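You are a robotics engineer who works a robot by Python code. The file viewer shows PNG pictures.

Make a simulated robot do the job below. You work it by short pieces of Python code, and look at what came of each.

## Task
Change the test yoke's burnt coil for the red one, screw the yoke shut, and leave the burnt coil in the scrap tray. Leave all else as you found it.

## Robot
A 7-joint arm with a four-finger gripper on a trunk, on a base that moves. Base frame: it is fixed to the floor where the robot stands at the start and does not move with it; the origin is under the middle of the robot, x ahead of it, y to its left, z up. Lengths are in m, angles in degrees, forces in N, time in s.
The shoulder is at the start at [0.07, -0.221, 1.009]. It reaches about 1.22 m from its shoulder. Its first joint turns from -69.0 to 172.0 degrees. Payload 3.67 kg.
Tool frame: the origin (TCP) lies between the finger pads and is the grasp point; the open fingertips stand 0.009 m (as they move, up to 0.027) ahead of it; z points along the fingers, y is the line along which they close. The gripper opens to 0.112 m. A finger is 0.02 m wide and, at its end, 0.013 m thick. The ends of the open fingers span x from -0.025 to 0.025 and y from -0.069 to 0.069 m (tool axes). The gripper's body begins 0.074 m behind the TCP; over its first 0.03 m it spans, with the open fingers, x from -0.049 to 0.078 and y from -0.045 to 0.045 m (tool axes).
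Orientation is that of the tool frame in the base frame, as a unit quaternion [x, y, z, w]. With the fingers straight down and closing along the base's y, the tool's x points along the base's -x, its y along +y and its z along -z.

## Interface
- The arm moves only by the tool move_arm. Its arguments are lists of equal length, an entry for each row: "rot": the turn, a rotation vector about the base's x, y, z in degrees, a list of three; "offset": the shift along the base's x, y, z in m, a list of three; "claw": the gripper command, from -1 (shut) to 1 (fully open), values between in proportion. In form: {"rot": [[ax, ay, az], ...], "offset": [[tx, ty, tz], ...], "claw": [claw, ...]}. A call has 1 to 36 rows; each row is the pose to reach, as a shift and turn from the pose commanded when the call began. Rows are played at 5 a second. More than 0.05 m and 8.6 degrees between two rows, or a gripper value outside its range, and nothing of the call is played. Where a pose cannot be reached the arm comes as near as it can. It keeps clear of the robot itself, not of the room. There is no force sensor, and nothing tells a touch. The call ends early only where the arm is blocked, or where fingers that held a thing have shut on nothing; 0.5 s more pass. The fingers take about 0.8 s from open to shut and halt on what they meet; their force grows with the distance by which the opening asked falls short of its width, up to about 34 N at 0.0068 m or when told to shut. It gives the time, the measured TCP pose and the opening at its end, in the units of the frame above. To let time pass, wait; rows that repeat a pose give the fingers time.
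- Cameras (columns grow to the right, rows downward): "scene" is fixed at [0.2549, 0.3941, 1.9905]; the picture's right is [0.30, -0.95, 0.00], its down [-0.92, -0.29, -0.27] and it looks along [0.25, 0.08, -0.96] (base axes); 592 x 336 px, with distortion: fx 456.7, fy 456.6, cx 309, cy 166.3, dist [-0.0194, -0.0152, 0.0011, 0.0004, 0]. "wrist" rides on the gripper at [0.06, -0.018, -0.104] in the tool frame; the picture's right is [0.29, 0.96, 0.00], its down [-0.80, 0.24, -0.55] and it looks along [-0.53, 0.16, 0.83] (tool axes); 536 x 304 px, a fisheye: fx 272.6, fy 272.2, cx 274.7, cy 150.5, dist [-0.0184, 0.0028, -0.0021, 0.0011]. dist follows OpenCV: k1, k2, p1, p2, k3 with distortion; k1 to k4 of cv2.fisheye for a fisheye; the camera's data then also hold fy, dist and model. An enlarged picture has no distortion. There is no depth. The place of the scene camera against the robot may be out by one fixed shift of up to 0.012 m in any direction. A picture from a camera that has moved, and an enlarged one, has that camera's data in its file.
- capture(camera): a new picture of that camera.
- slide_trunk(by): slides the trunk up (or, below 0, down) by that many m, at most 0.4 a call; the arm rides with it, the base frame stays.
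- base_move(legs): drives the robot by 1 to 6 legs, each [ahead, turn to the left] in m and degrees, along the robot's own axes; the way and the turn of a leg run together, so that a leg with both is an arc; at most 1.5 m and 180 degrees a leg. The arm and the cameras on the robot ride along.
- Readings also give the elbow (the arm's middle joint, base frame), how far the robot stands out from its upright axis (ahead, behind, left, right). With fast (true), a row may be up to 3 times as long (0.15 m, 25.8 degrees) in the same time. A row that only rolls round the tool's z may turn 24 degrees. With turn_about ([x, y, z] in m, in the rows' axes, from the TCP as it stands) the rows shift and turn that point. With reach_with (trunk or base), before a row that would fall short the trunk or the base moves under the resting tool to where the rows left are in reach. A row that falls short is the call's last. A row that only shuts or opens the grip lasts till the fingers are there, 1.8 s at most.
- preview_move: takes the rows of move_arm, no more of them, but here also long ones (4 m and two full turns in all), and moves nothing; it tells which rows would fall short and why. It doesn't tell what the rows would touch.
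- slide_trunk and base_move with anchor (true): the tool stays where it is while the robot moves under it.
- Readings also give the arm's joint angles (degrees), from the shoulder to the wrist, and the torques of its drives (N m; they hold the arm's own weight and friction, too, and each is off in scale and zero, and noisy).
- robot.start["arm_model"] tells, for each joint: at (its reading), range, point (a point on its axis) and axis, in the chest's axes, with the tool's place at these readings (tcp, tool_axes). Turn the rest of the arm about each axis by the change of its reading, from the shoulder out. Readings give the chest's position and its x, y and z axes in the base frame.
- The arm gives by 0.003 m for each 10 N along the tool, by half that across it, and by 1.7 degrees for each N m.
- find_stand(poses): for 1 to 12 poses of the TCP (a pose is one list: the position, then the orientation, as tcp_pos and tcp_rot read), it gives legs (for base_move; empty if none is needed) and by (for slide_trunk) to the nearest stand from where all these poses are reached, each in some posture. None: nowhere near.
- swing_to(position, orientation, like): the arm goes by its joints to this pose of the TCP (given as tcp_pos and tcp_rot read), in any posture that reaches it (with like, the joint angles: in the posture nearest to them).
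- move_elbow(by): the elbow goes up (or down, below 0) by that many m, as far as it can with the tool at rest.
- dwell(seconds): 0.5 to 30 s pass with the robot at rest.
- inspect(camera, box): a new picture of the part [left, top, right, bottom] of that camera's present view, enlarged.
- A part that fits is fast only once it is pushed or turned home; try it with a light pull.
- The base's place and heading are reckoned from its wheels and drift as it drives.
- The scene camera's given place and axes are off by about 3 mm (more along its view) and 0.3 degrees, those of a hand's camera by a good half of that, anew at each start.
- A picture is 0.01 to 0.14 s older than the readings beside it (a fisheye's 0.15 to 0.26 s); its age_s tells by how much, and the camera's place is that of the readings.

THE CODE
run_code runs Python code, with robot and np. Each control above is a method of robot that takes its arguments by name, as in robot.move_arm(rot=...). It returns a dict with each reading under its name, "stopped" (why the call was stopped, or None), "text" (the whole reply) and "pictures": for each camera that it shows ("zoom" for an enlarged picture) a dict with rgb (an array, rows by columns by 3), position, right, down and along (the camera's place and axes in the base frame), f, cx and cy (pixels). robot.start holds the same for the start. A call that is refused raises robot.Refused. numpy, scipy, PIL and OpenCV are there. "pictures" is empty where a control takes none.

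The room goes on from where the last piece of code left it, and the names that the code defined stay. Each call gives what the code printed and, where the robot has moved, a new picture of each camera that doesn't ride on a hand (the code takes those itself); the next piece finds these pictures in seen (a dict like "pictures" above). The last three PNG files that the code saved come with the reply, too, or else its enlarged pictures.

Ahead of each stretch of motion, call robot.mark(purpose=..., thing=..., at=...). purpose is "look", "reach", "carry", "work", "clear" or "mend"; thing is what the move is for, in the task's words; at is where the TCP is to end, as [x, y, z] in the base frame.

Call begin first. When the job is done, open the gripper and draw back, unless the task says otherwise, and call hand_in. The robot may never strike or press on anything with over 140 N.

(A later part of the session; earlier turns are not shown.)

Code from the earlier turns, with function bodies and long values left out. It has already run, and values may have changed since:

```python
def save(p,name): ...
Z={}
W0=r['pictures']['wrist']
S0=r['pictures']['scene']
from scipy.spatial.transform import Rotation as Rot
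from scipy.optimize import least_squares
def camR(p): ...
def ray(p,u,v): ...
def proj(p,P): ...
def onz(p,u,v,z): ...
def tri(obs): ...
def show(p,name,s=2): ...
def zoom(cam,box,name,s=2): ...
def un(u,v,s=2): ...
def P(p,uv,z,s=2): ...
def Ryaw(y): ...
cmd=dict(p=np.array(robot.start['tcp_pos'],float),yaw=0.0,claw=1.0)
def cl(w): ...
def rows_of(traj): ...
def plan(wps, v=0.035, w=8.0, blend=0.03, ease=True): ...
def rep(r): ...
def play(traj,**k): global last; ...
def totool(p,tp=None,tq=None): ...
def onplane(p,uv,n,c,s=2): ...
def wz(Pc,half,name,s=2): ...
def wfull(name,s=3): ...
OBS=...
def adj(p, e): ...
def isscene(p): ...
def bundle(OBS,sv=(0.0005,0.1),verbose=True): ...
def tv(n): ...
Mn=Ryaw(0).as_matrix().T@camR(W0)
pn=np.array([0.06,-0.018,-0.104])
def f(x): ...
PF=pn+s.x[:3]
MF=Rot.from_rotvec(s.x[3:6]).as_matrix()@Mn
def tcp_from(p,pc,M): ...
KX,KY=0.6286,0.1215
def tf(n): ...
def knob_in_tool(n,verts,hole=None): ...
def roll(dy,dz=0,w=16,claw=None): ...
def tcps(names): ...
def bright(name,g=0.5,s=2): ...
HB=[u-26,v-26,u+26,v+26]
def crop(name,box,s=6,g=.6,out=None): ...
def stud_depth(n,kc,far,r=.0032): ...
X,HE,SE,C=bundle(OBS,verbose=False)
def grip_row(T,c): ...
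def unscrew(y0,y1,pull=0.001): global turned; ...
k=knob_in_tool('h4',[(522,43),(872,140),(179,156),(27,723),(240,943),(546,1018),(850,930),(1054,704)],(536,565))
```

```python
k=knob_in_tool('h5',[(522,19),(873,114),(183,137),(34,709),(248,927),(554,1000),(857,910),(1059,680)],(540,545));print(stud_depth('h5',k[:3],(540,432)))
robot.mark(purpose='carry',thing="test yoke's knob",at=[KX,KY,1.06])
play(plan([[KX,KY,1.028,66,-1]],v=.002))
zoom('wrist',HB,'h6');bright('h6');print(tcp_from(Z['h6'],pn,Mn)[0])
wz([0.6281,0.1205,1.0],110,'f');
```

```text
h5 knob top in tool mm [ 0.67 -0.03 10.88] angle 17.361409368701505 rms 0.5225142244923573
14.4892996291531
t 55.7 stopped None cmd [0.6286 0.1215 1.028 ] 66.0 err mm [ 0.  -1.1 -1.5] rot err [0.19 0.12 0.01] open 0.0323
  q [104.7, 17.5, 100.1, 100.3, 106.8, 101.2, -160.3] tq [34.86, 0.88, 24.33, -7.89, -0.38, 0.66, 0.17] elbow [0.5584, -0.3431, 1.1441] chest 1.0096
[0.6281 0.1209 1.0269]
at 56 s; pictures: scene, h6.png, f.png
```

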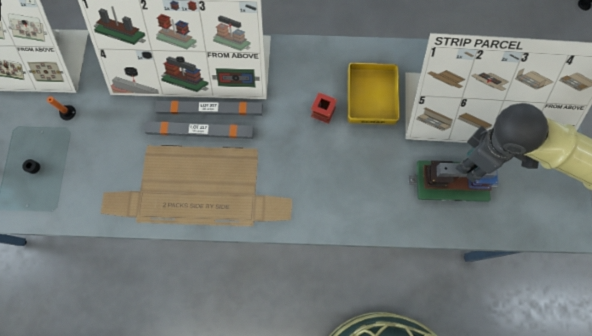

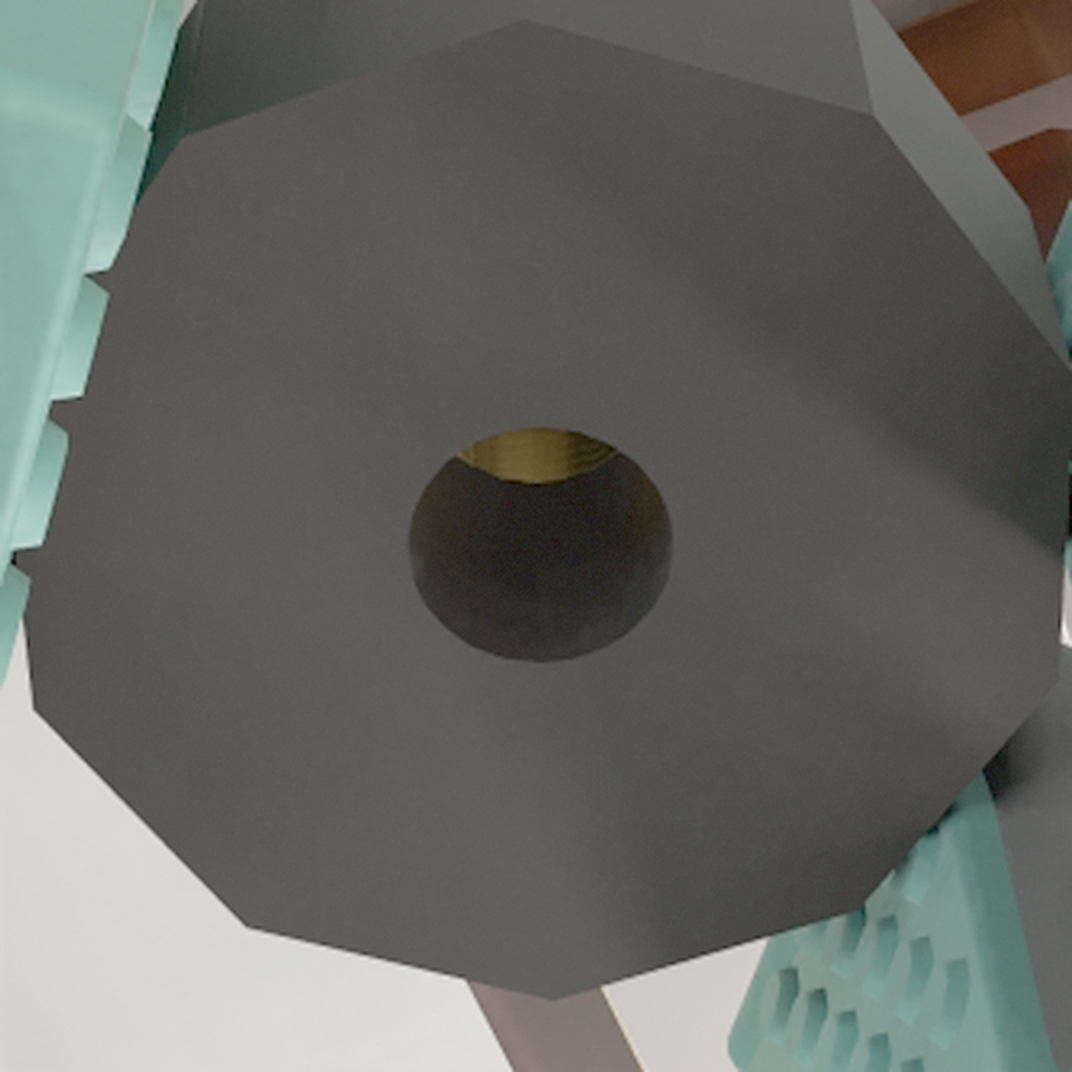

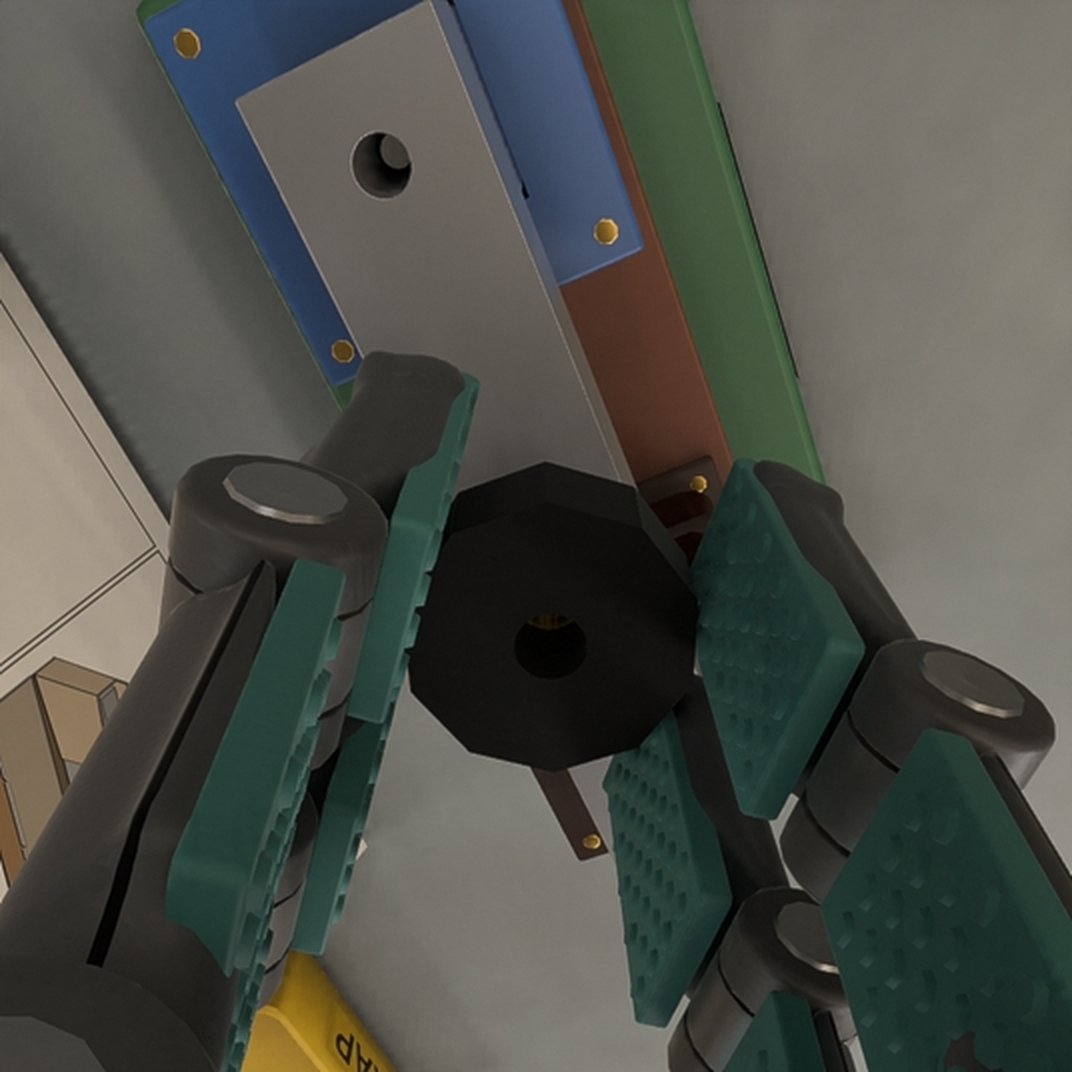

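```python
Ys=adj(Z['yoke2'],SE);Ss=adj(S0,SE)
for a,b in [((43,280),(49,408)),((46,385),(86,511))]:print('tab',tri([(Ys,*un(*a)),(C['b'],*un(*b))]))
print('tab R',tri([(Ys,*un(1087,416)),(C['wy2'],*un(592,126))]))
print('green bottom near R', [P(C['wy2'],(600,0),z) for z in (.86,)])
W0c=adj(W0,HE)
for a,b in [((877,597),(840,461)),((875,661),(841,379)),((773,449),(977,620)),((759,679),(1018,352)),((303,640),(1503,408))]:
    print('cardboard',tri([(Ss,*un(*a,3)),(W0c,*un(*b,3))]))
zoom('scene',[230,180,330,236],'cb')
OC=np.array([0.628,0.1204]);TH=15.6
U=np.array([np.cos(np.radians(TH)),np.sin(np.radians(TH))]);V=np.array([-U[1],U[0]])
def uv_(u,v): return OC+u*U+v*V
def yk(p): return np.r_[(p[:2]-OC)@U,(p[:2]-OC)@V,p[2]]
for n in X:print(n,np.round(yk(X[n])*1e3,1))
```

```text
tab (array([0.6098, 0.2305, 0.8663]), [1.988300943133367e-05, 1.9883009431411865e-05])
tab (array([0.5871, 0.2244, 0.8673]), [1.260024588747851e-05, 1.2600245887381084e-05])
tab R (array([0.647 , 0.0099, 0.8668]), [4.011555382729315e-06, 4.011555382699608e-06])
green bottom near R [array([0.6112, 0.015 , 0.86  ])]
cardboard (array([0.466 , 0.4965, 0.8559]), [0.0013226056862391132, 0.0013226056862390761])
cardboard (array([0.4139, 0.4812, 0.8571]), [0.0010302374888512104, 0.0010302374888511894])
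cardboard (array([0.5615, 0.6224, 0.8601]), [0.002266250160546516, 0.0022662501605463753])
cardboard (array([0.371 , 0.5683, 0.8551]), [0.0010539250098769277, 0.001053925009876897])
cardboard (array([0.2843, 0.9401, 0.8634]), [0.003766996503573645, 0.0037669965035736722])
knob [   0.     0.  1005.2]
hL [  0.   51.8 985.7]
hR [  0.1 -52.  985. ]
k_nl [-21.2  73.2 957.6]
k_fl [ 21.5  73.2 958. ]
k_nr [-21.5  30.4 957.6]
k_fr [ 21.6  30.4 957.9]
b_nl [-21.5 -30.5 957.2]
b_nr [-21.5 -73.4 957.4]
b_fr [ 21.6 -73.7 956.6]
kl_nl [-21.   73.  907.7]
kl_fl [ 21.8  73.3 908.9]
bl_nl [-21.7 -30.6 908.4]
bl_nr [-21.9 -73.4 908.5]
bar_nl [-12.2  64.1 985.4]
bar_fl [ 12.4  64.  985.5]
bar_nr [-12.2 -64.3 985. ]
bar_fr [ 12.3 -64.4 985.3]
br_fl [ 30.   81.3 904.3]
br_nr [-29.8 -81.5 904.8]
b_fl [ 21.7 -30.5 956.9]
kl_nr [-21.7  30.2 908.9]
at 56 s; pictures: cb.png
```

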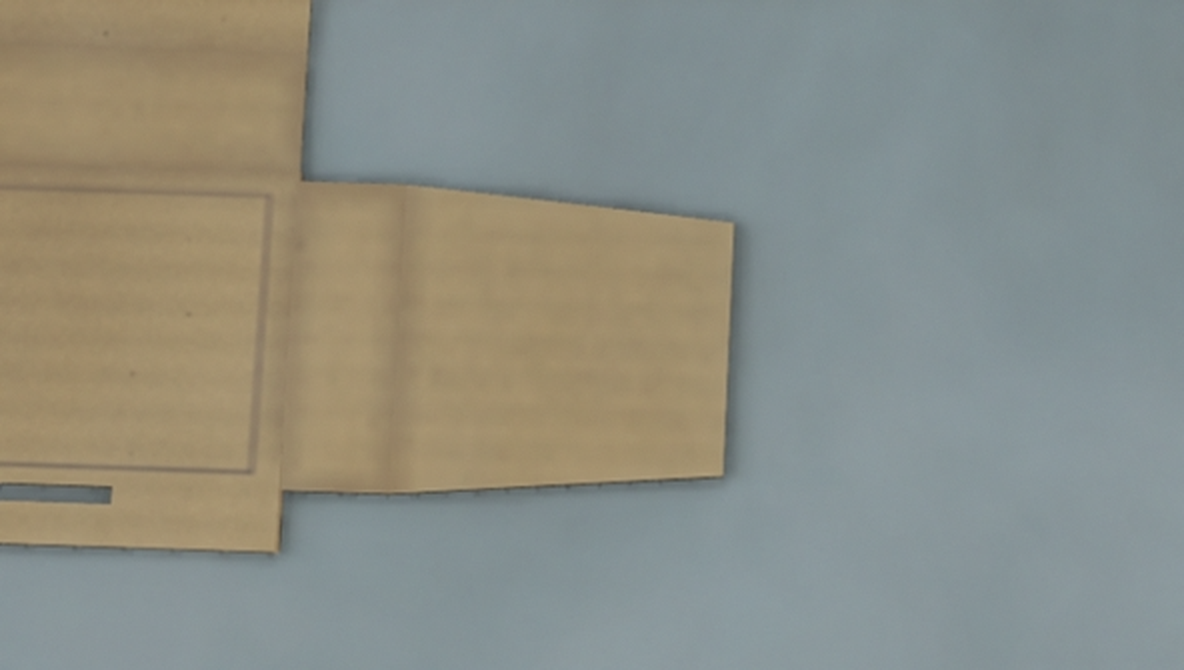

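```python
def vert(p,top,uv):
    zs=np.linspace(top[2]-.06,top[2]+.06,2401);pr=proj(p,np.c_[np.full_like(zs,top[0]),np.full_like(zs,top[1]),zs]);e=np.linalg.norm(pr-un(*uv),axis=1);return zs[e.argmin()],e.min()
print(vert(C['wy2'],[0.647,0.0099,0.8668],(603,113)))
_plan=plan
def plan(wps,v=0.035,w=8.0,blend=0.03,soft=True):
    T=_plan(wps,v,w,blend)
    if soft:
        prev=T[-2] if len(T)>1 else np.r_[cmd['p'],cmd['yaw'],cmd['claw']]
        T=np.vstack([T[:-1],prev+(T[-1]-prev)*.85,T[-1]])
    return T
KP=uv_(-0.06,0.19);print(KP)
robot.mark(purpose='carry',thing="test yoke's knob",at=[*KP,0.894])
play(plan([[KX,KY,1.065,66,-1],[*uv_(-0.05,0.165),1.055,20,-1],[*KP,0.95,-2,-1],[*KP,0.91,-6,-1]],blend=0.022))
wfull('g_full');zoom('scene',[335,165,435,221],'g_s')
```

```text
(np.float64(0.86305), np.float64(2.209544240326849))
[0.5191 0.2873]
t 59.0 stopped None cmd [0.5191 0.2873 0.91  ] -6.0 err mm [-1.6 -0.5 -0.8] rot err [-0.12 -0.11 -0.07] open 0.0321
  q [109.2, 0.6, 86.4, 101.8, 108.2, 83.0, -74.6] tq [31.94, 6.94, 24.38, -8.59, -0.26, 0.58, 0.15] elbow [0.5633, -0.1893, 1.1773] chest 1.0093
cam in tool [ 0.0587 -0.0193 -0.1032] [-0.5309  0.1628  0.8317] [ 0.29    0.957  -0.0023]
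at 59 s; pictures: scene, g_full.png, g_s.png
```

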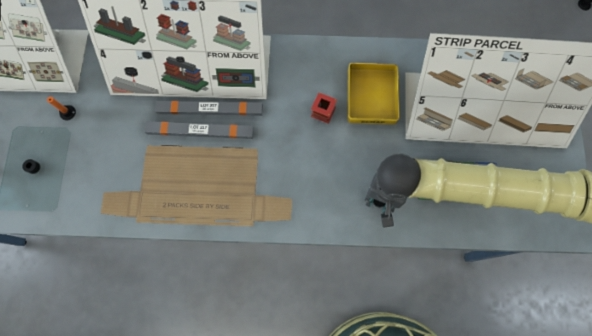

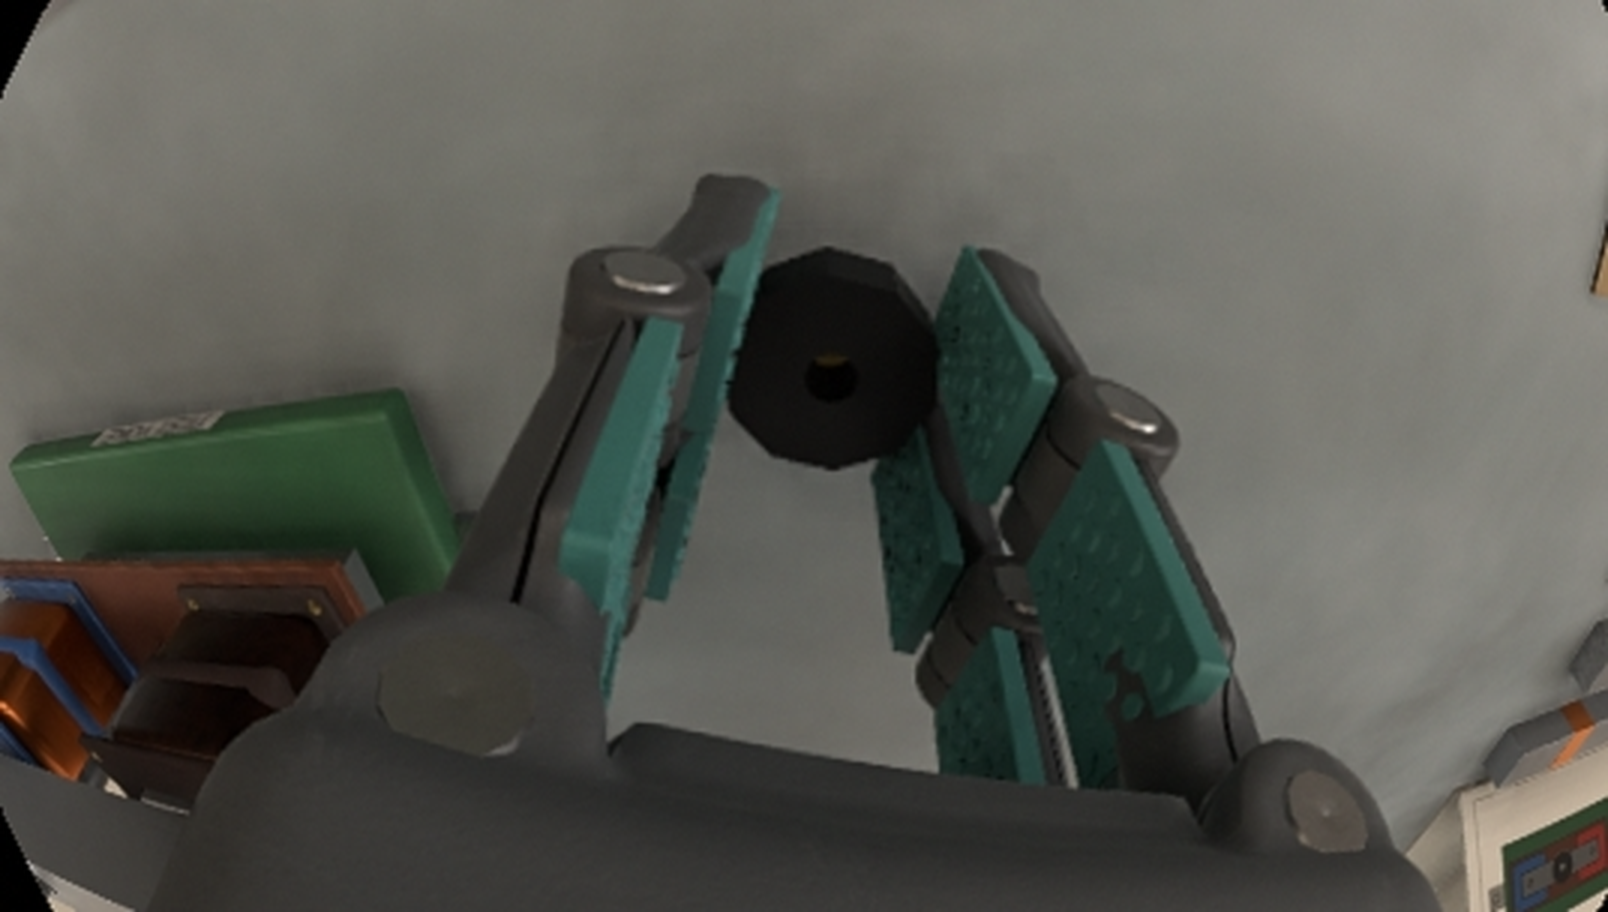

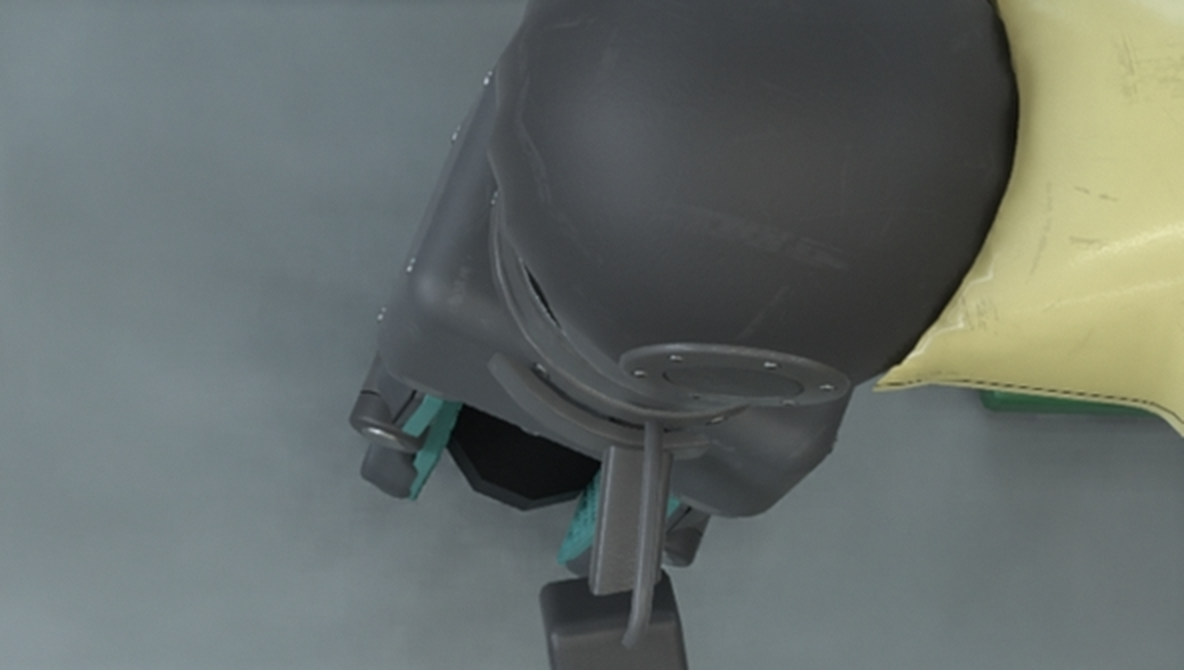

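```python
g=adj(Z['g_full'],HE)
for z in (.860,.863,.866):
    print(z,[np.round(yk(P(g,q,z,3))*1e3,1) for q in [(390,390),(300,399),(60,436)]],[np.round(yk(P(Ys,q,z))*1e3,1) for q in [(200,566),(900,588)]])
zoom('wrist',[60,115,170,215],'g2')
```

```text
0.86 [array([-48.9,  83.1, 860. ]), array([-49.7,  54.1, 860. ]), array([-50.2, -66.1, 860. ])] [array([-48.4,  77.8, 860. ]), array([-48.7, -71.4, 860. ])]
0.863 [array([-50.4,  85.3, 863. ]), array([-51.2,  56.8, 863. ]), array([-51.6, -61. , 863. ])] [array([-49. ,  78.6, 863. ]), array([-49.4, -70.3, 863. ])]
0.866 [array([-51.8,  87.5, 866. ]), array([-52.6,  59.6, 866. ]), array([-53.1, -55.9, 866. ])] [array([-49.7,  79.3, 866. ]), array([-50. , -69.1, 866. ])]
at 59 s; pictures: g2.png
```

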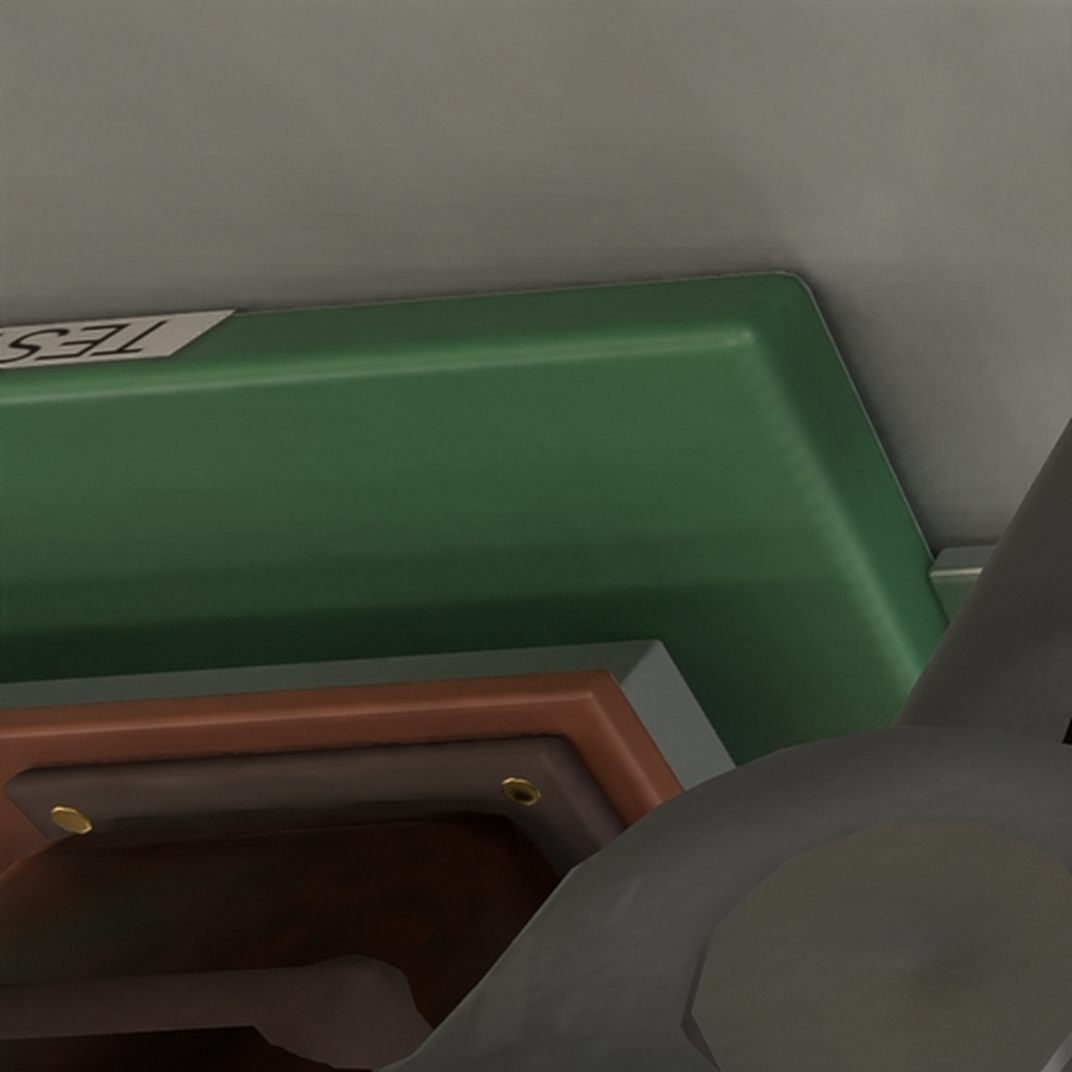

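```python
g=adj(Z['g2'],HE);print([np.round(yk(P(g,(865,412),z))*1e3,1) for z in (.86,.863,.866)],np.round(yk(P(Ys,(143,300),.866))*1e3,1),np.round(yk(P(g,(520,790),.9085))*1e3,1))
play(plan([[*KP,0.8935,-6,-1]],v=.008))
zoom('wrist',HB,'h7');bright('h7');print(tcp_from(Z['h7'],pn,Mn)[0])
robot.mark(purpose='clear',thing="test yoke's knob",at=[*KP,0.95])
play(grip_row(None,cl(.055)))
BY=-74.4
robot.mark(purpose='reach',thing="test yoke's bar",at=[KX,KY,0.991])
play(plan([[*KP,0.95,-8,cl(.055)],[*uv_(-0.05,0.16),1.055,-35,cl(.055)],[KX,KY,1.06,BY,cl(.05)],[KX,KY,1.025,BY,cl(.05)]],blend=0.03))
wz([*OC,0.985],110,'i');zoom('scene',[335,165,435,221],'i_s');
```

```text
[array([-31. ,  87.5, 860. ]), array([-32.8,  89.5, 863. ]), array([-34.7,  91.6, 866. ])] [  8.3  89.5 866. ] [-23.9  75.1 908.5]
t 60.2 stopped None cmd [0.5191 0.2873 0.8935] -6.0 err mm [-0.7 -0.9 -0.3] rot err [-0.12 -0.11  0.04] open 0.0321
  q [108.4, 0.4, 85.4, 102.1, 107.2, 82.0, -74.3] tq [31.99, 7.41, 24.7, -8.09, -0.3, 0.49, 0.19] elbow [0.5638, -0.1882, 1.1687] chest 1.0093
[0.5188 0.2871 0.8932]
t 61.0 stopped None cmd [0.5191 0.2873 0.8935] -6.0 err mm [-0.5 -1.1 -0.1] rot err [-0.12 -0.11  0.04] open 0.0551
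  q [108.4, 0.4, 85.4, 102.1, 107.2, 82.1, -74.3] tq [31.76, 6.25, 24.26, -8.25, -0.32, 0.54, 0.19] elbow [0.5638, -0.1882, 1.1687] chest 1.0093
t 64.2 stopped None cmd [0.6286 0.1215 1.025 ] -74.4 err mm [-0.8 -1.   0.1] rot err [-0.11  0.23 -0.07] open 0.052
  q [120.6, 17.6, 81.1, 100.4, 118.8, 86.2, -26.0] tq [32.96, 2.13, 23.0, -11.77, -0.26, 0.56, 0.16] elbow [0.5084, -0.3451, 1.2631] chest 1.0078
at 64 s; pictures: scene, h7.png, i.png, i_s.png
```

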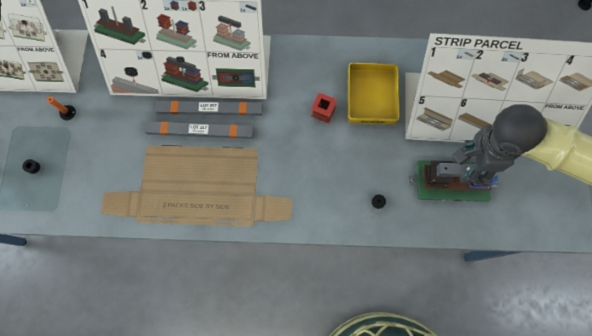

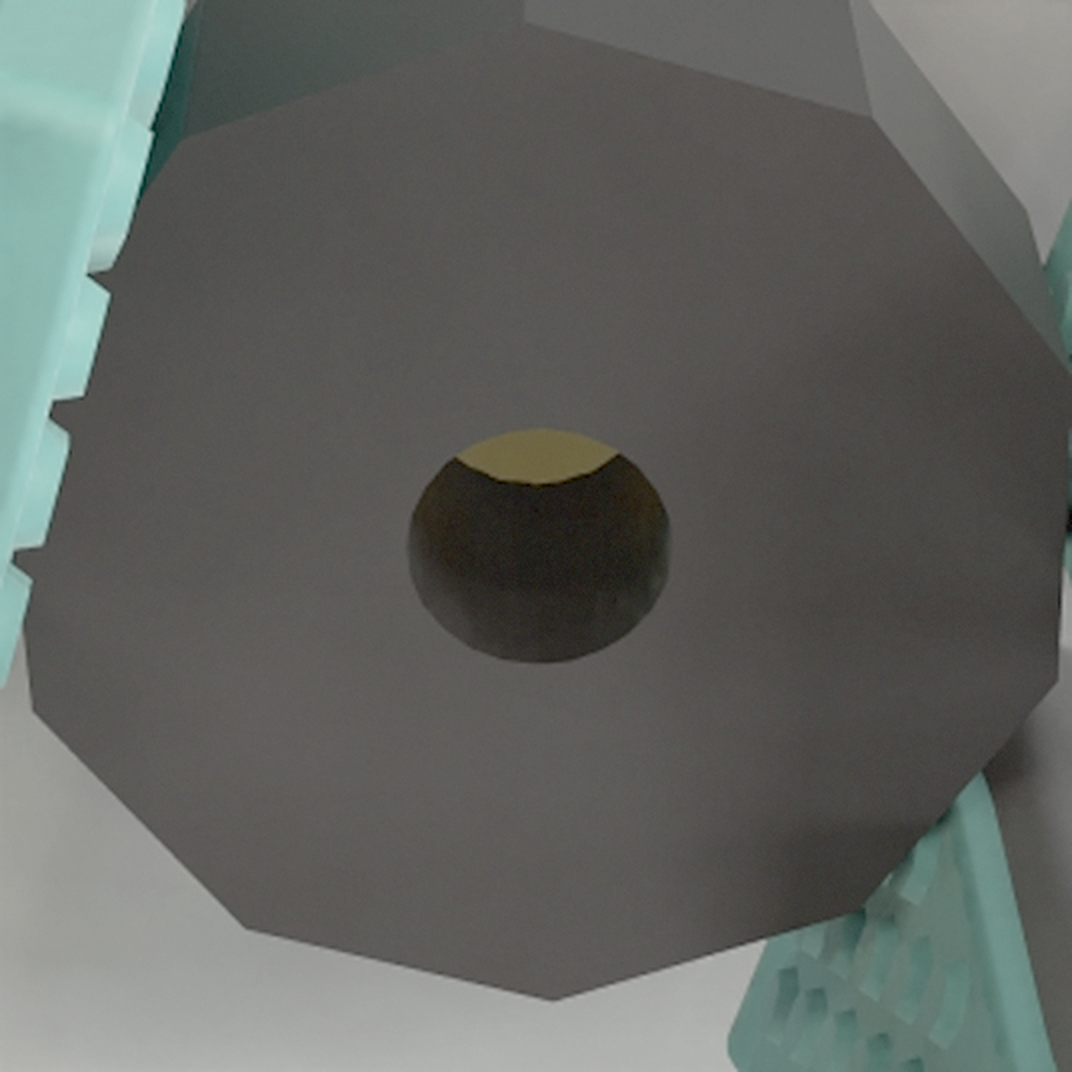

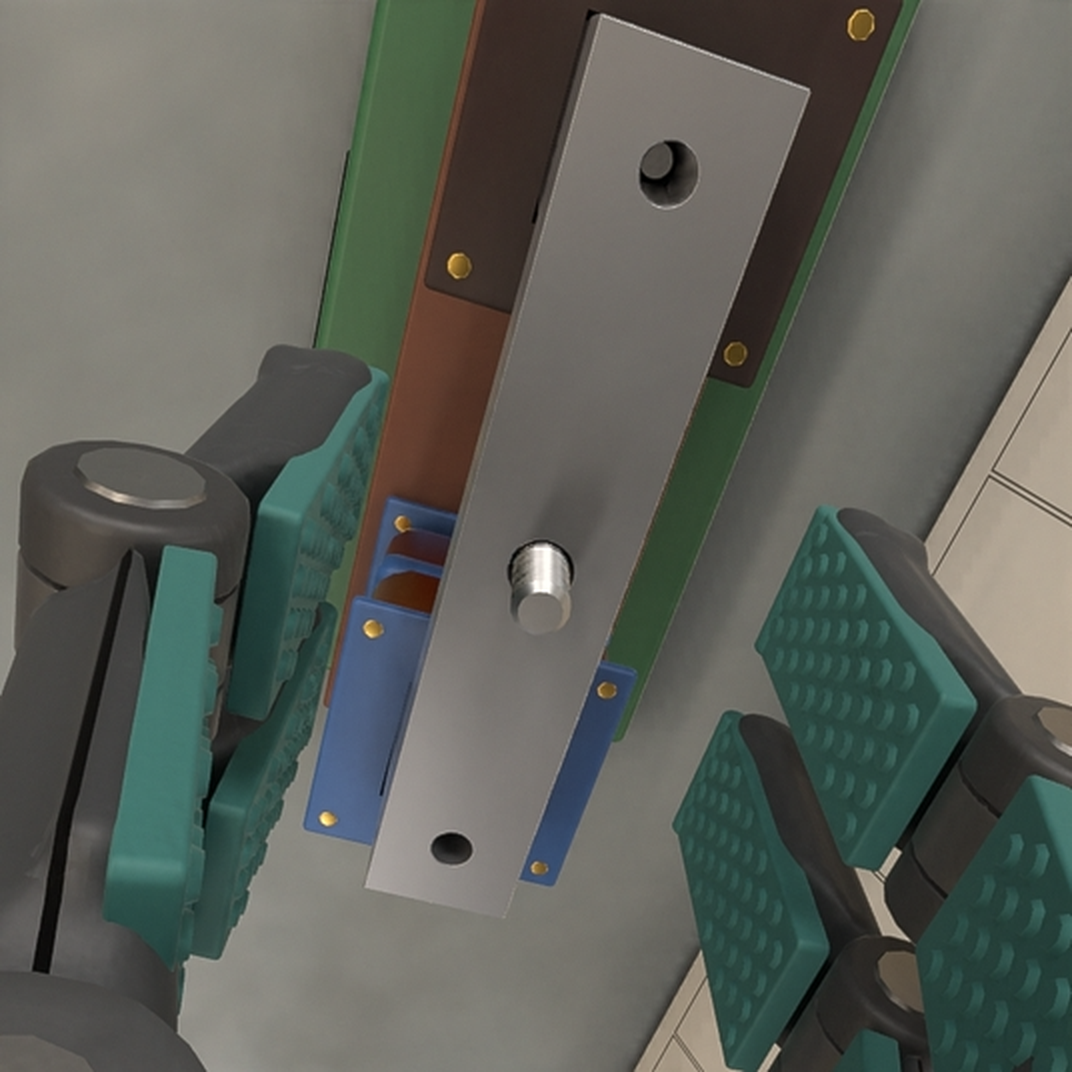

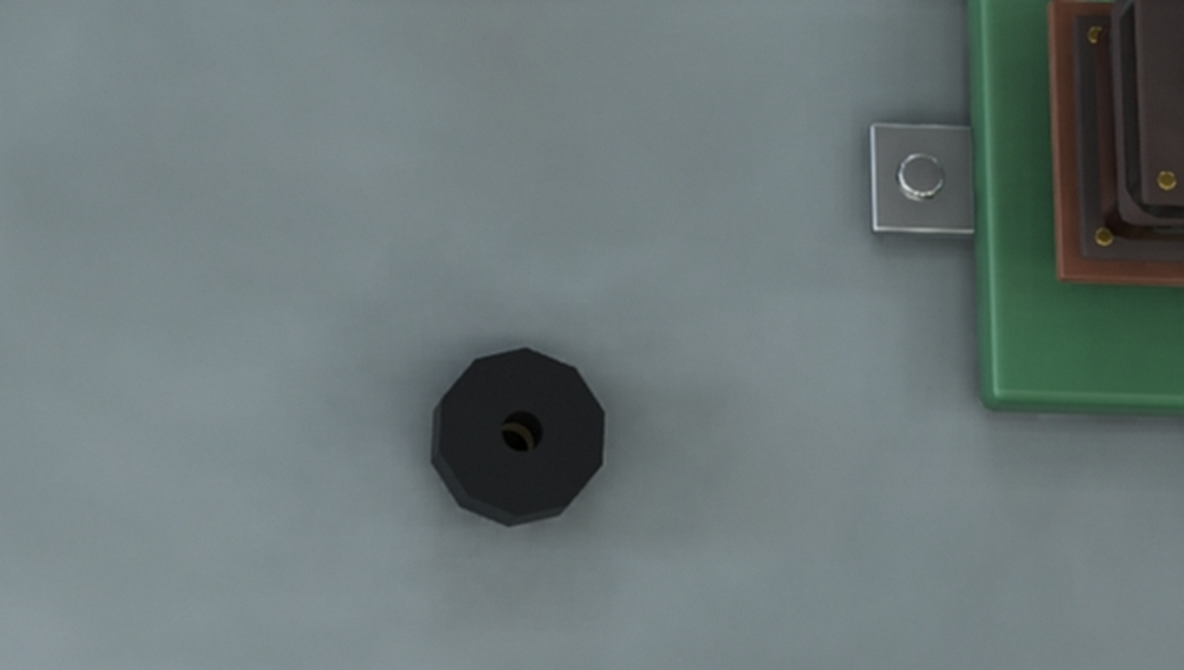

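```python
for n,uv in dict(k_nr=(459,265),k_fr=(735,353),k_fl=(860,24),b_nl=(373,629),b_fl=(607,690),b_nr=(328,819),b_fr=(539,868),bl_nl=(402,523),hL=(668,174),hR=(452,848),bar_nl=(601,14),bar_fl=(810,90),bar_nr=(366,887),bar_fr=(505,918)).items():OBS[n]['i']=uv
OBS['stud']=dict(b=(589,468),i=(540,614))
X,HE,SE,C=bundle(OBS);tcps(['c','d','e2','i'])
for n in X:print(n,np.round(yk(X[n])*1e3,1))
```

```text
cost 72.42931907430167 dof 127
hand [-0.6196 -0.3053 -0.4587] [-0.0099 -0.0806  0.0483] sd [0.3119 1.123  1.6108]
scene [ 7.7643 -3.408   3.9331] [0.0155 0.1307 0.238 ]
a [-0.29 -0.54  0.21] [ 0.08  0.17 -0.25]
b [ 0.24 -0.06  0.38] [-0.   -0.02  0.06]
c [-0.24  0.2   0.16] [-0.    0.01  0.05]
d [-0.14  0.07 -0.32] [-0.02 -0.    0.01]
e2 [ 0.15 -0.28  0.2 ] [-0.08 -0.06  0.07]
i [ 0.27  0.61 -0.45] [-0.06 -0.01  0.06]
wy2 [-0.04 -0.02 -0.2 ] [ 0.08 -0.11  0.01]
yoke2 [-0. -0. -0.] [ 0. -0.  0.]
knob [0.6278 0.1205 1.0051] [0.3 0.3 2. ]
hL [0.6139 0.1704 0.9855] [0.3 0.3 2. ]
hR [0.6418 0.0704 0.9849] [0.3 0.3 2.1]
k_nl [0.5877 0.1853 0.9574] [0.3 0.3 2.1]
k_fl [0.6289 0.1967 0.9578] [0.3 0.3 2.1]
k_nr [0.599  0.144  0.9575] [0.3 0.3 2.1]
k_fr [0.6404 0.1555 0.9575] [0.3 0.3 2.1]
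b_nl [0.6153 0.0853 0.9571] [0.3 0.3 2.1]
b_nr [0.6268 0.044  0.9572] [0.4 0.4 2.1]
b_fr [0.6683 0.0553 0.9568] [0.4 0.4 2.1]
kl_nl [0.588  0.1851 0.9075] [0.7 0.6 3. ]
kl_fl [0.6291 0.1969 0.9087] [1.2 0.8 3.7]
bl_nl [0.6152 0.0852 0.908 ] [0.3 0.3 2.2]
bl_nr [0.6264 0.0439 0.9083] [0.5 0.5 2.1]
bar_nl [0.5989 0.1789 0.9853] [0.3 0.3 2. ]
bar_fl [0.6226 0.1855 0.9854] [0.3 0.3 2. ]
bar_nr [0.6333 0.0553 0.9848] [0.3 0.4 2.1]
bar_fr [0.657  0.0618 0.9851] [0.4 0.4 2.1]
br_fl [0.6349 0.2069 0.9042] [0.3 0.3 2.2]
br_nr [0.621  0.034  0.9046] [0.4 0.5 2.1]
b_fl [0.6568 0.0969 0.957 ] [0.3 0.3 2.1]
kl_nr [0.5988 0.1438 0.9087] [0.3 0.3 2.2]
stud [0.6278 0.1204 0.9988] [0.3 0.3 2.1]
c nom [0.6281 0.1189 1.0507] [-0.7 -1.7  0.7] [ 0.13 -0.24  0.06]
c fit [0.6279 0.1193 1.0509] [-0.9 -1.3  0.9] [ 0.18 -0.23  0.03]
d nom [0.6283 0.1206 1.0148] [-0.3 -0.9 -0.2] [0.06 0.04 0.19]
d fit [0.628  0.1206 1.0154] [-0.6 -0.9  0.4] [0.13 0.01 0.18]
e2 nom [0.6285 0.1201 1.0162] [-0.1 -1.4 -0.3] [-0.2   0.25  0.01]
e2 fit [0.6282 0.1205 1.0162] [-0.4 -1.  -0.3] [-0.12  0.14 -0.08]
i nom [0.6277 0.1212 1.0246] [-0.9 -0.3 -0.4] [-0.04  0.04 -0.24]
i fit [0.6285 0.1212 1.0257] [-0.1 -0.3  0.7] [-0.14 -0.02 -0.28]
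knob [  -0.1    0.1 1005.1]
hL [ -0.1  51.9 985.5]
hR [ -0.1 -51.9 984.9]
k_nl [-21.4  73.3 957.4]
k_fl [ 21.4  73.3 957.8]
k_nr [-21.6  30.6 957.5]
k_fr [ 21.4  30.5 957.5]
b_nl [-21.7 -30.4 957.1]
b_nr [-21.7 -73.3 957.2]
b_fr [ 21.3 -73.5 956.8]
kl_nl [-21.1  73.1 907.5]
kl_fl [ 21.6  73.4 908.7]
bl_nl [-21.8 -30.5 908. ]
bl_nr [-22.1 -73.3 908.3]
bar_nl [-12.3  64.2 985.3]
bar_fl [ 12.3  64.1 985.4]
bar_nr [-12.4 -64.2 984.8]
bar_fr [ 12.2 -64.2 985.1]
br_fl [ 29.8  81.4 904.2]
br_nr [-30.  -81.3 904.6]
b_fl [ 21.5 -30.4 957. ]
kl_nr [-21.8  30.3 908.7]
stud [ -0.2   0.1 998.8]
at 64 s; pictures: none, as the robot has not moved
```

```python
OC=np.array([0.6278,0.1204]);TH=15.55
U=np.array([np.cos(np.radians(TH)),np.sin(np.radians(TH))]);V=np.array([-U[1],U[0]])
def yp(u,v,z): return np.r_[uv_(u/1e3,v/1e3),z/1e3]
MOD={}
for nm,vc in(('k',51.9),('b',-51.9)):
    for a,su in(('n',-1),('f',1)):
        for b,sv in(('l',1),('r',-1)):
            MOD[f'{nm}_{a}{b}']=yp(21.5*su,vc+21.45*sv,957.3);MOD[f'{nm}l_{a}{b}']=yp(21.5*su,vc+21.45*sv,908.3)
            MOD[f'bar_{a}{b}']=yp(12.3*su,64.2*sv,985.2);MOD[f'br_{a}{b}']=yp(29.9*su,81.35*sv,904.4)
MOD.update(hL=yp(0,51.9,985.2),hR=yp(0,-51.9,985.2),stud=yp(0,0,998.8))
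def pnp(n,obs,extra=None):
    p=Z[n];t0,R0_=tcp_from(p,pn,Mn);Xs=np.array([MOD[k] for k in obs]);uv=np.array([un(*v) for v in obs.values()])
    def cam(x):
        Rt=Rot.from_rotvec(x[3:]).as_matrix()@R0_;q=dict(p);q['position']=t0+x[:3]+Rt@PF;q['right'],q['down'],q['along']=(Rt@MF).T;return q,t0+x[:3],Rt
    s=least_squares(lambda x:np.r_[(proj(cam(x)[0],Xs)-uv).ravel()/.5,x[:3]/.001,x[3:]/np.radians(.15)],np.zeros(6),x_scale=1e-3)
    q,t,Rt=cam(s.x);c=p['cmd']
    print(n,'cost',round(s.cost*2,1),'tcp',t,'yoke frame',np.round(yk(t)*1e3,2),'minus cmd',np.round((t-c['p'])*1e3,2),'rot',np.round((Rot.from_matrix(Rt)*Ryaw(c['yaw']).inv()).as_rotvec(degrees=True),2))
    return q,t,Rt
BX,BYY,BY=0.6279,0.1207,-74.2
T=plan([[BX,BYY,0.990,BY,cl(.042)]],v=.015,soft=False)
play(np.vstack([T,grip_row(T,-1)]))
wz([*OC,0.985],125,'j');
```

```text
t 65.8 stopped None cmd [0.6279 0.1207 0.99  ] -74.2 err mm [ 0.   1.  -0.6] rot err [-0.18  0.14  0.21] open 0.0252
  q [118.9, 17.7, 79.6, 102.2, 116.8, 83.8, -25.5] tq [33.88, 3.46, 23.44, -11.19, -0.31, 0.68, 0.17] elbow [0.518, -0.3423, 1.2499] chest 1.0077
at 66 s; pictures: scene, j.png
```

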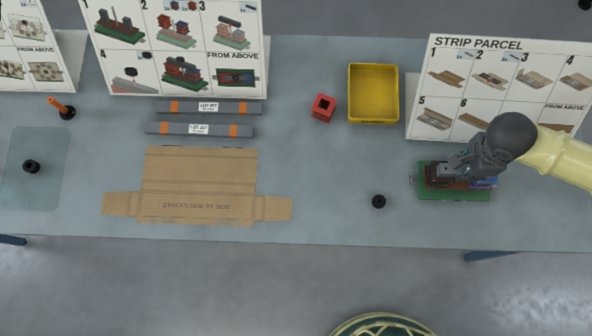

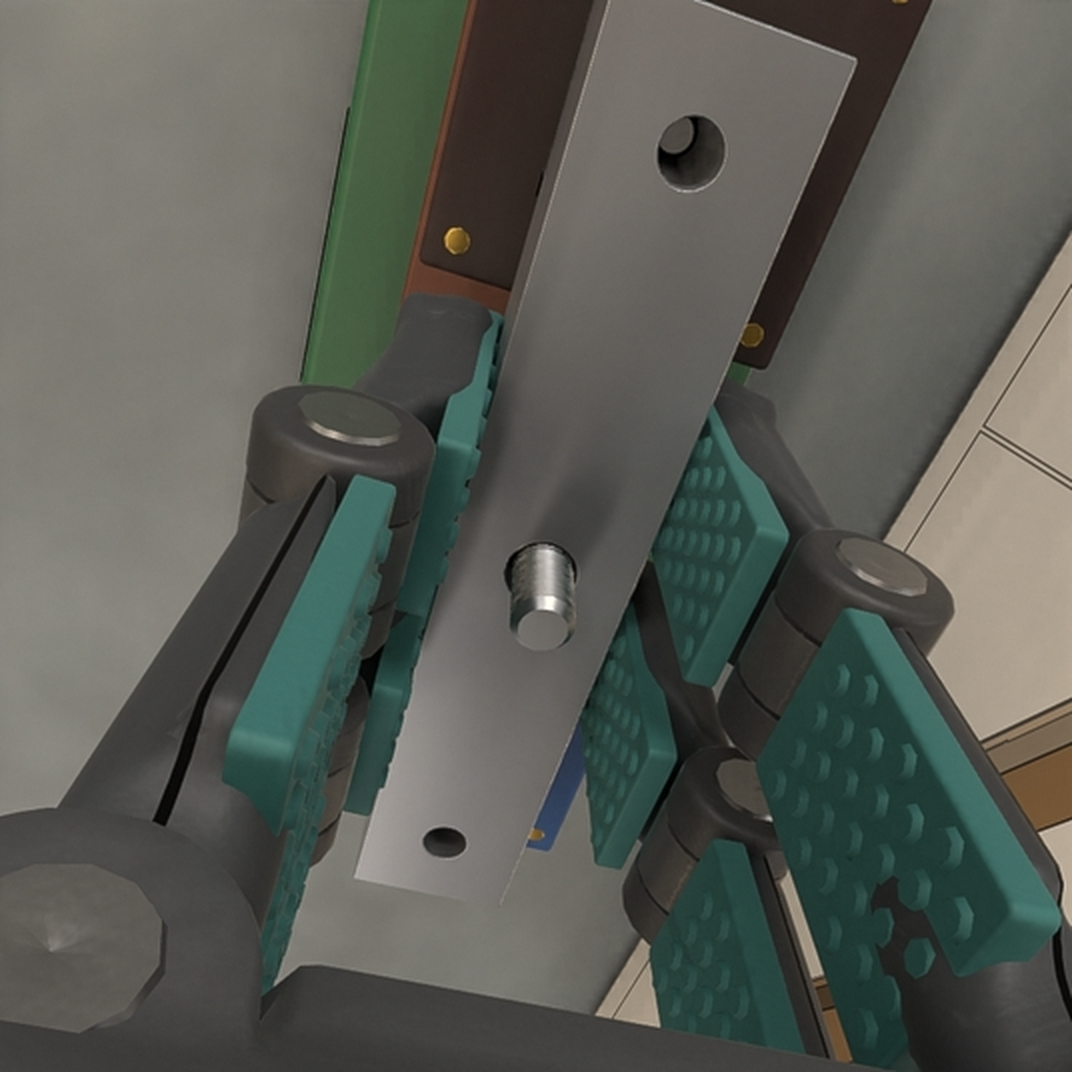

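```python
qj,tj,Rj=pnp('j',dict(k_nr=(457,240),k_fr=(751,335),stud=(542,629),b_fr=(535,834),hL=(691,153),hR=(445,842),bar_fl=(857,61),bar_nr=(355,877)))
BP=uv_(0.025,0.22)
robot.mark(purpose='carry',thing="test yoke's bar",at=[*BP,0.893])
play(plan([[BX,BYY,1.045,BY,-1]],v=.011))
wz([*OC,1.02],125,'k');
```

```text
j cost 8.5 tcp [0.6277 0.1209 0.99  ] yoke frame [  0.01   0.48 989.95] minus cmd [-0.22  0.17 -0.05] rot [-0.1   0.32  0.03]
t 67.3 stopped stopped in row 6: the held thing left the tool; the commanded pose is now the measured one cmd [0.6279 0.1207 1.045 ] -74.2 err mm [-1.7  0.7 -8.8] rot err [-0.18  0.14  0.21] open 0.0
  q [121.3, 17.6, 81.5, 99.9, 119.7, 86.9, -26.8] tq [32.3, 1.38, 22.6, -11.96, -0.36, 0.48, 0.2] elbow [0.5077, -0.3462, 1.2649] chest 1.0078
time_s: 67.3
tcp_pos: [0.6262, 0.1214, 1.0362]
tcp_rot: [0.602, 0.799, -0.002, 0.0]
opening: 0.0
joint angles: [121.3, 17.6, 81.5, 99.9, 119.7, 86.9, -26.8]
joint torques: [32.3, 1.38, 22.6, -11.96, -0.36, 0.48, 0.2]
elbow: [0.5077, -0.3462, 1.2649]
joints allow a turn about the tool's z of: [230.0, -150.0]
trunk travel left (down, up): [-0.457, 0.383]
robot x, y, heading: [0.0009, -0.0037, -0.1]
stands out: [0.678, 0.28, 0.3, 0.417]
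chest position: [-0.0003, 0.0005, 1.0078]
chest axes: [[1.0, 0.0, -0.0004], [0.0, 1.0, 0.0002], [0.0004, -0.0002, 1.0]]
stopped in row 6: the held thing left the tool; the commanded pose is now the measured one
Traceback (most recent call last):
  File "code35", line 4, in <module>
    play(plan([[BX,BYY,1.045,BY,-1]],v=.011))
    ~~~~^^^^^^^^^^^^^^^^^^^^^^^^^^^^^^^^^^^^^
  File "code8", line 37, in play
    if r['stopped']: print(r['text']);raise RuntimeError('stopped')
                                      ^^^^^^^^^^^^^^^^^^^^^^^^^^^^^
RuntimeError: stopped
at 67 s; pictures: scene
```

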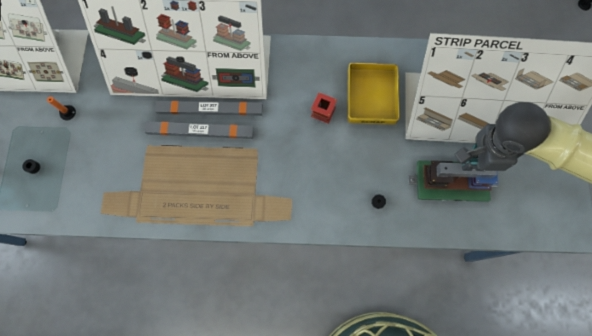

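```python
w=robot.capture(camera='wrist')['pictures']['wrist'];t,Rt=tcp_from(w,pn,Mn);print(t)
cmd['p']=t+np.array([.0003,.0003,0])
wz([*OC,0.985],115,'k');zoom('scene',[405,152,505,208],'y4');
```

```text
[0.6267 0.1199 1.0365]
at 67 s; pictures: k.png, y4.png
```

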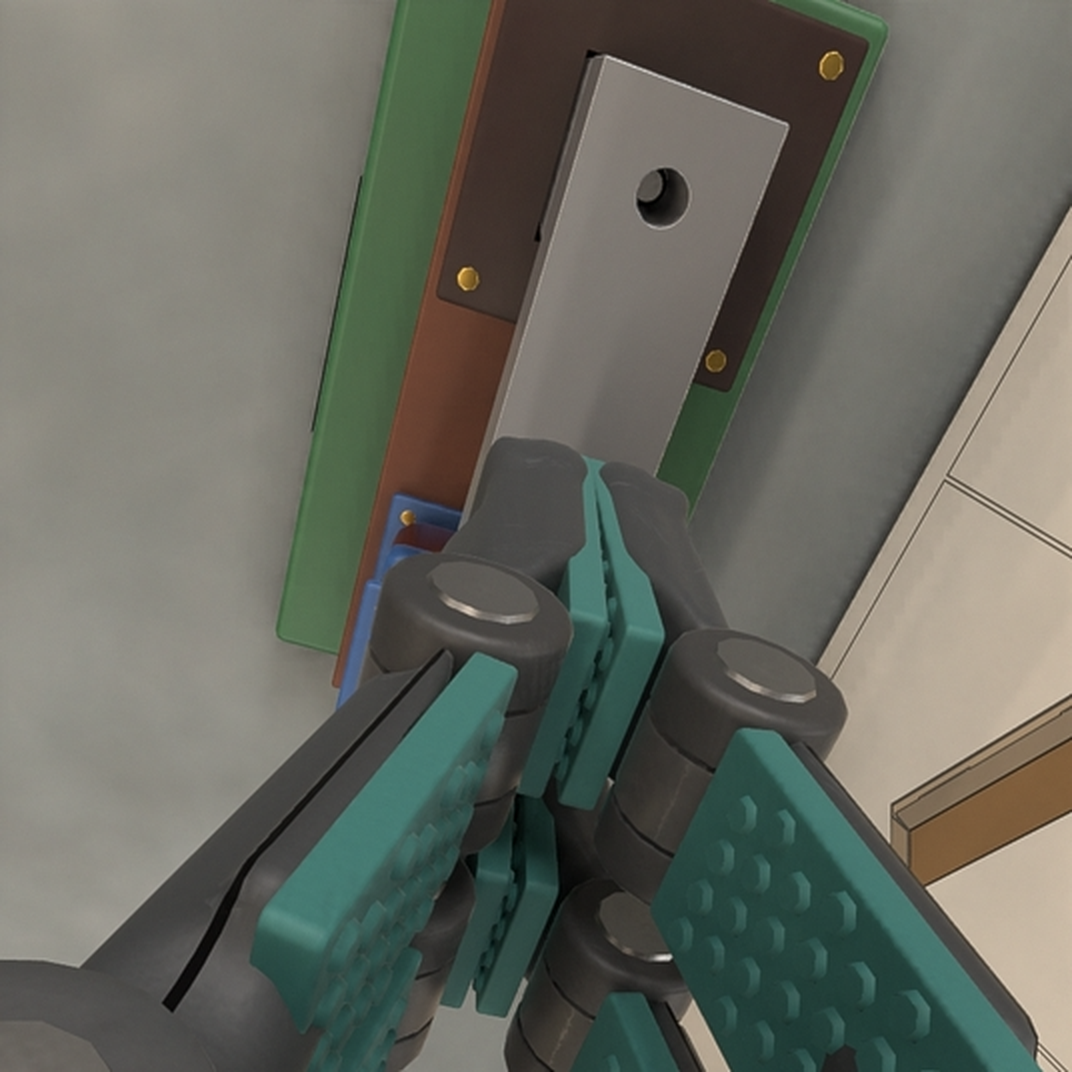

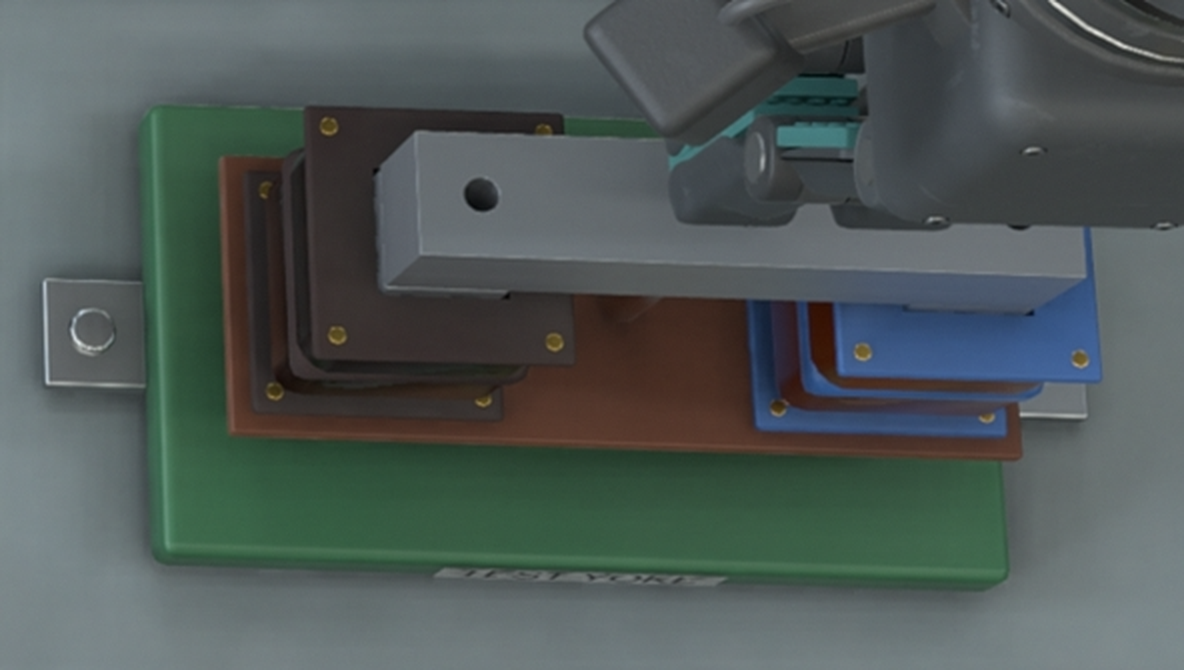

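```python
qk,tk,Rk=pnp('k',dict(k_nr=(467,278),k_fr=(716,360),k_fl=(831,65),bl_nl=(407,517)))
robot.mark(purpose='mend',thing="test yoke's bar",at=[BX,BYY,0.988])
play(np.vstack([grip_row(None,cl(.042))]))
play(plan([[BX,BYY,0.988,BY,cl(.042)]],v=.018))
wz([*OC,0.985],125,'l');
```

```text
k cost 1.1 tcp [0.6267 0.1201 1.0362] yoke frame [  -1.19   -0.02 1036.23] minus cmd [-0.35 -0.15 -0.29] rot [-0.18  0.19  0.12]
t 68.1 stopped None cmd [0.627  0.1202 1.0365] -74.2 err mm [-0.8  1.7  0.1] rot err [-0.18  0.14  0.21] open 0.0417
  q [121.3, 17.5, 81.5, 99.8, 119.7, 86.9, -26.8] tq [32.45, 2.02, 22.89, -11.66, -0.32, 0.48, 0.17] elbow [0.5077, -0.3462, 1.2649] chest 1.0078
t 69.5 stopped None cmd [0.6279 0.1207 0.988 ] -74.2 err mm [-0.5 -0.2 -1.1] rot err [-0.18  0.14  0.21] open 0.0417
  q [118.9, 17.6, 79.3, 102.2, 116.9, 83.6, -25.6] tq [32.96, 1.47, 22.87, -11.01, -0.32, 0.47, 0.22] elbow [0.5167, -0.3421, 1.2433] chest 1.0078
at 70 s; pictures: scene, l.png
```

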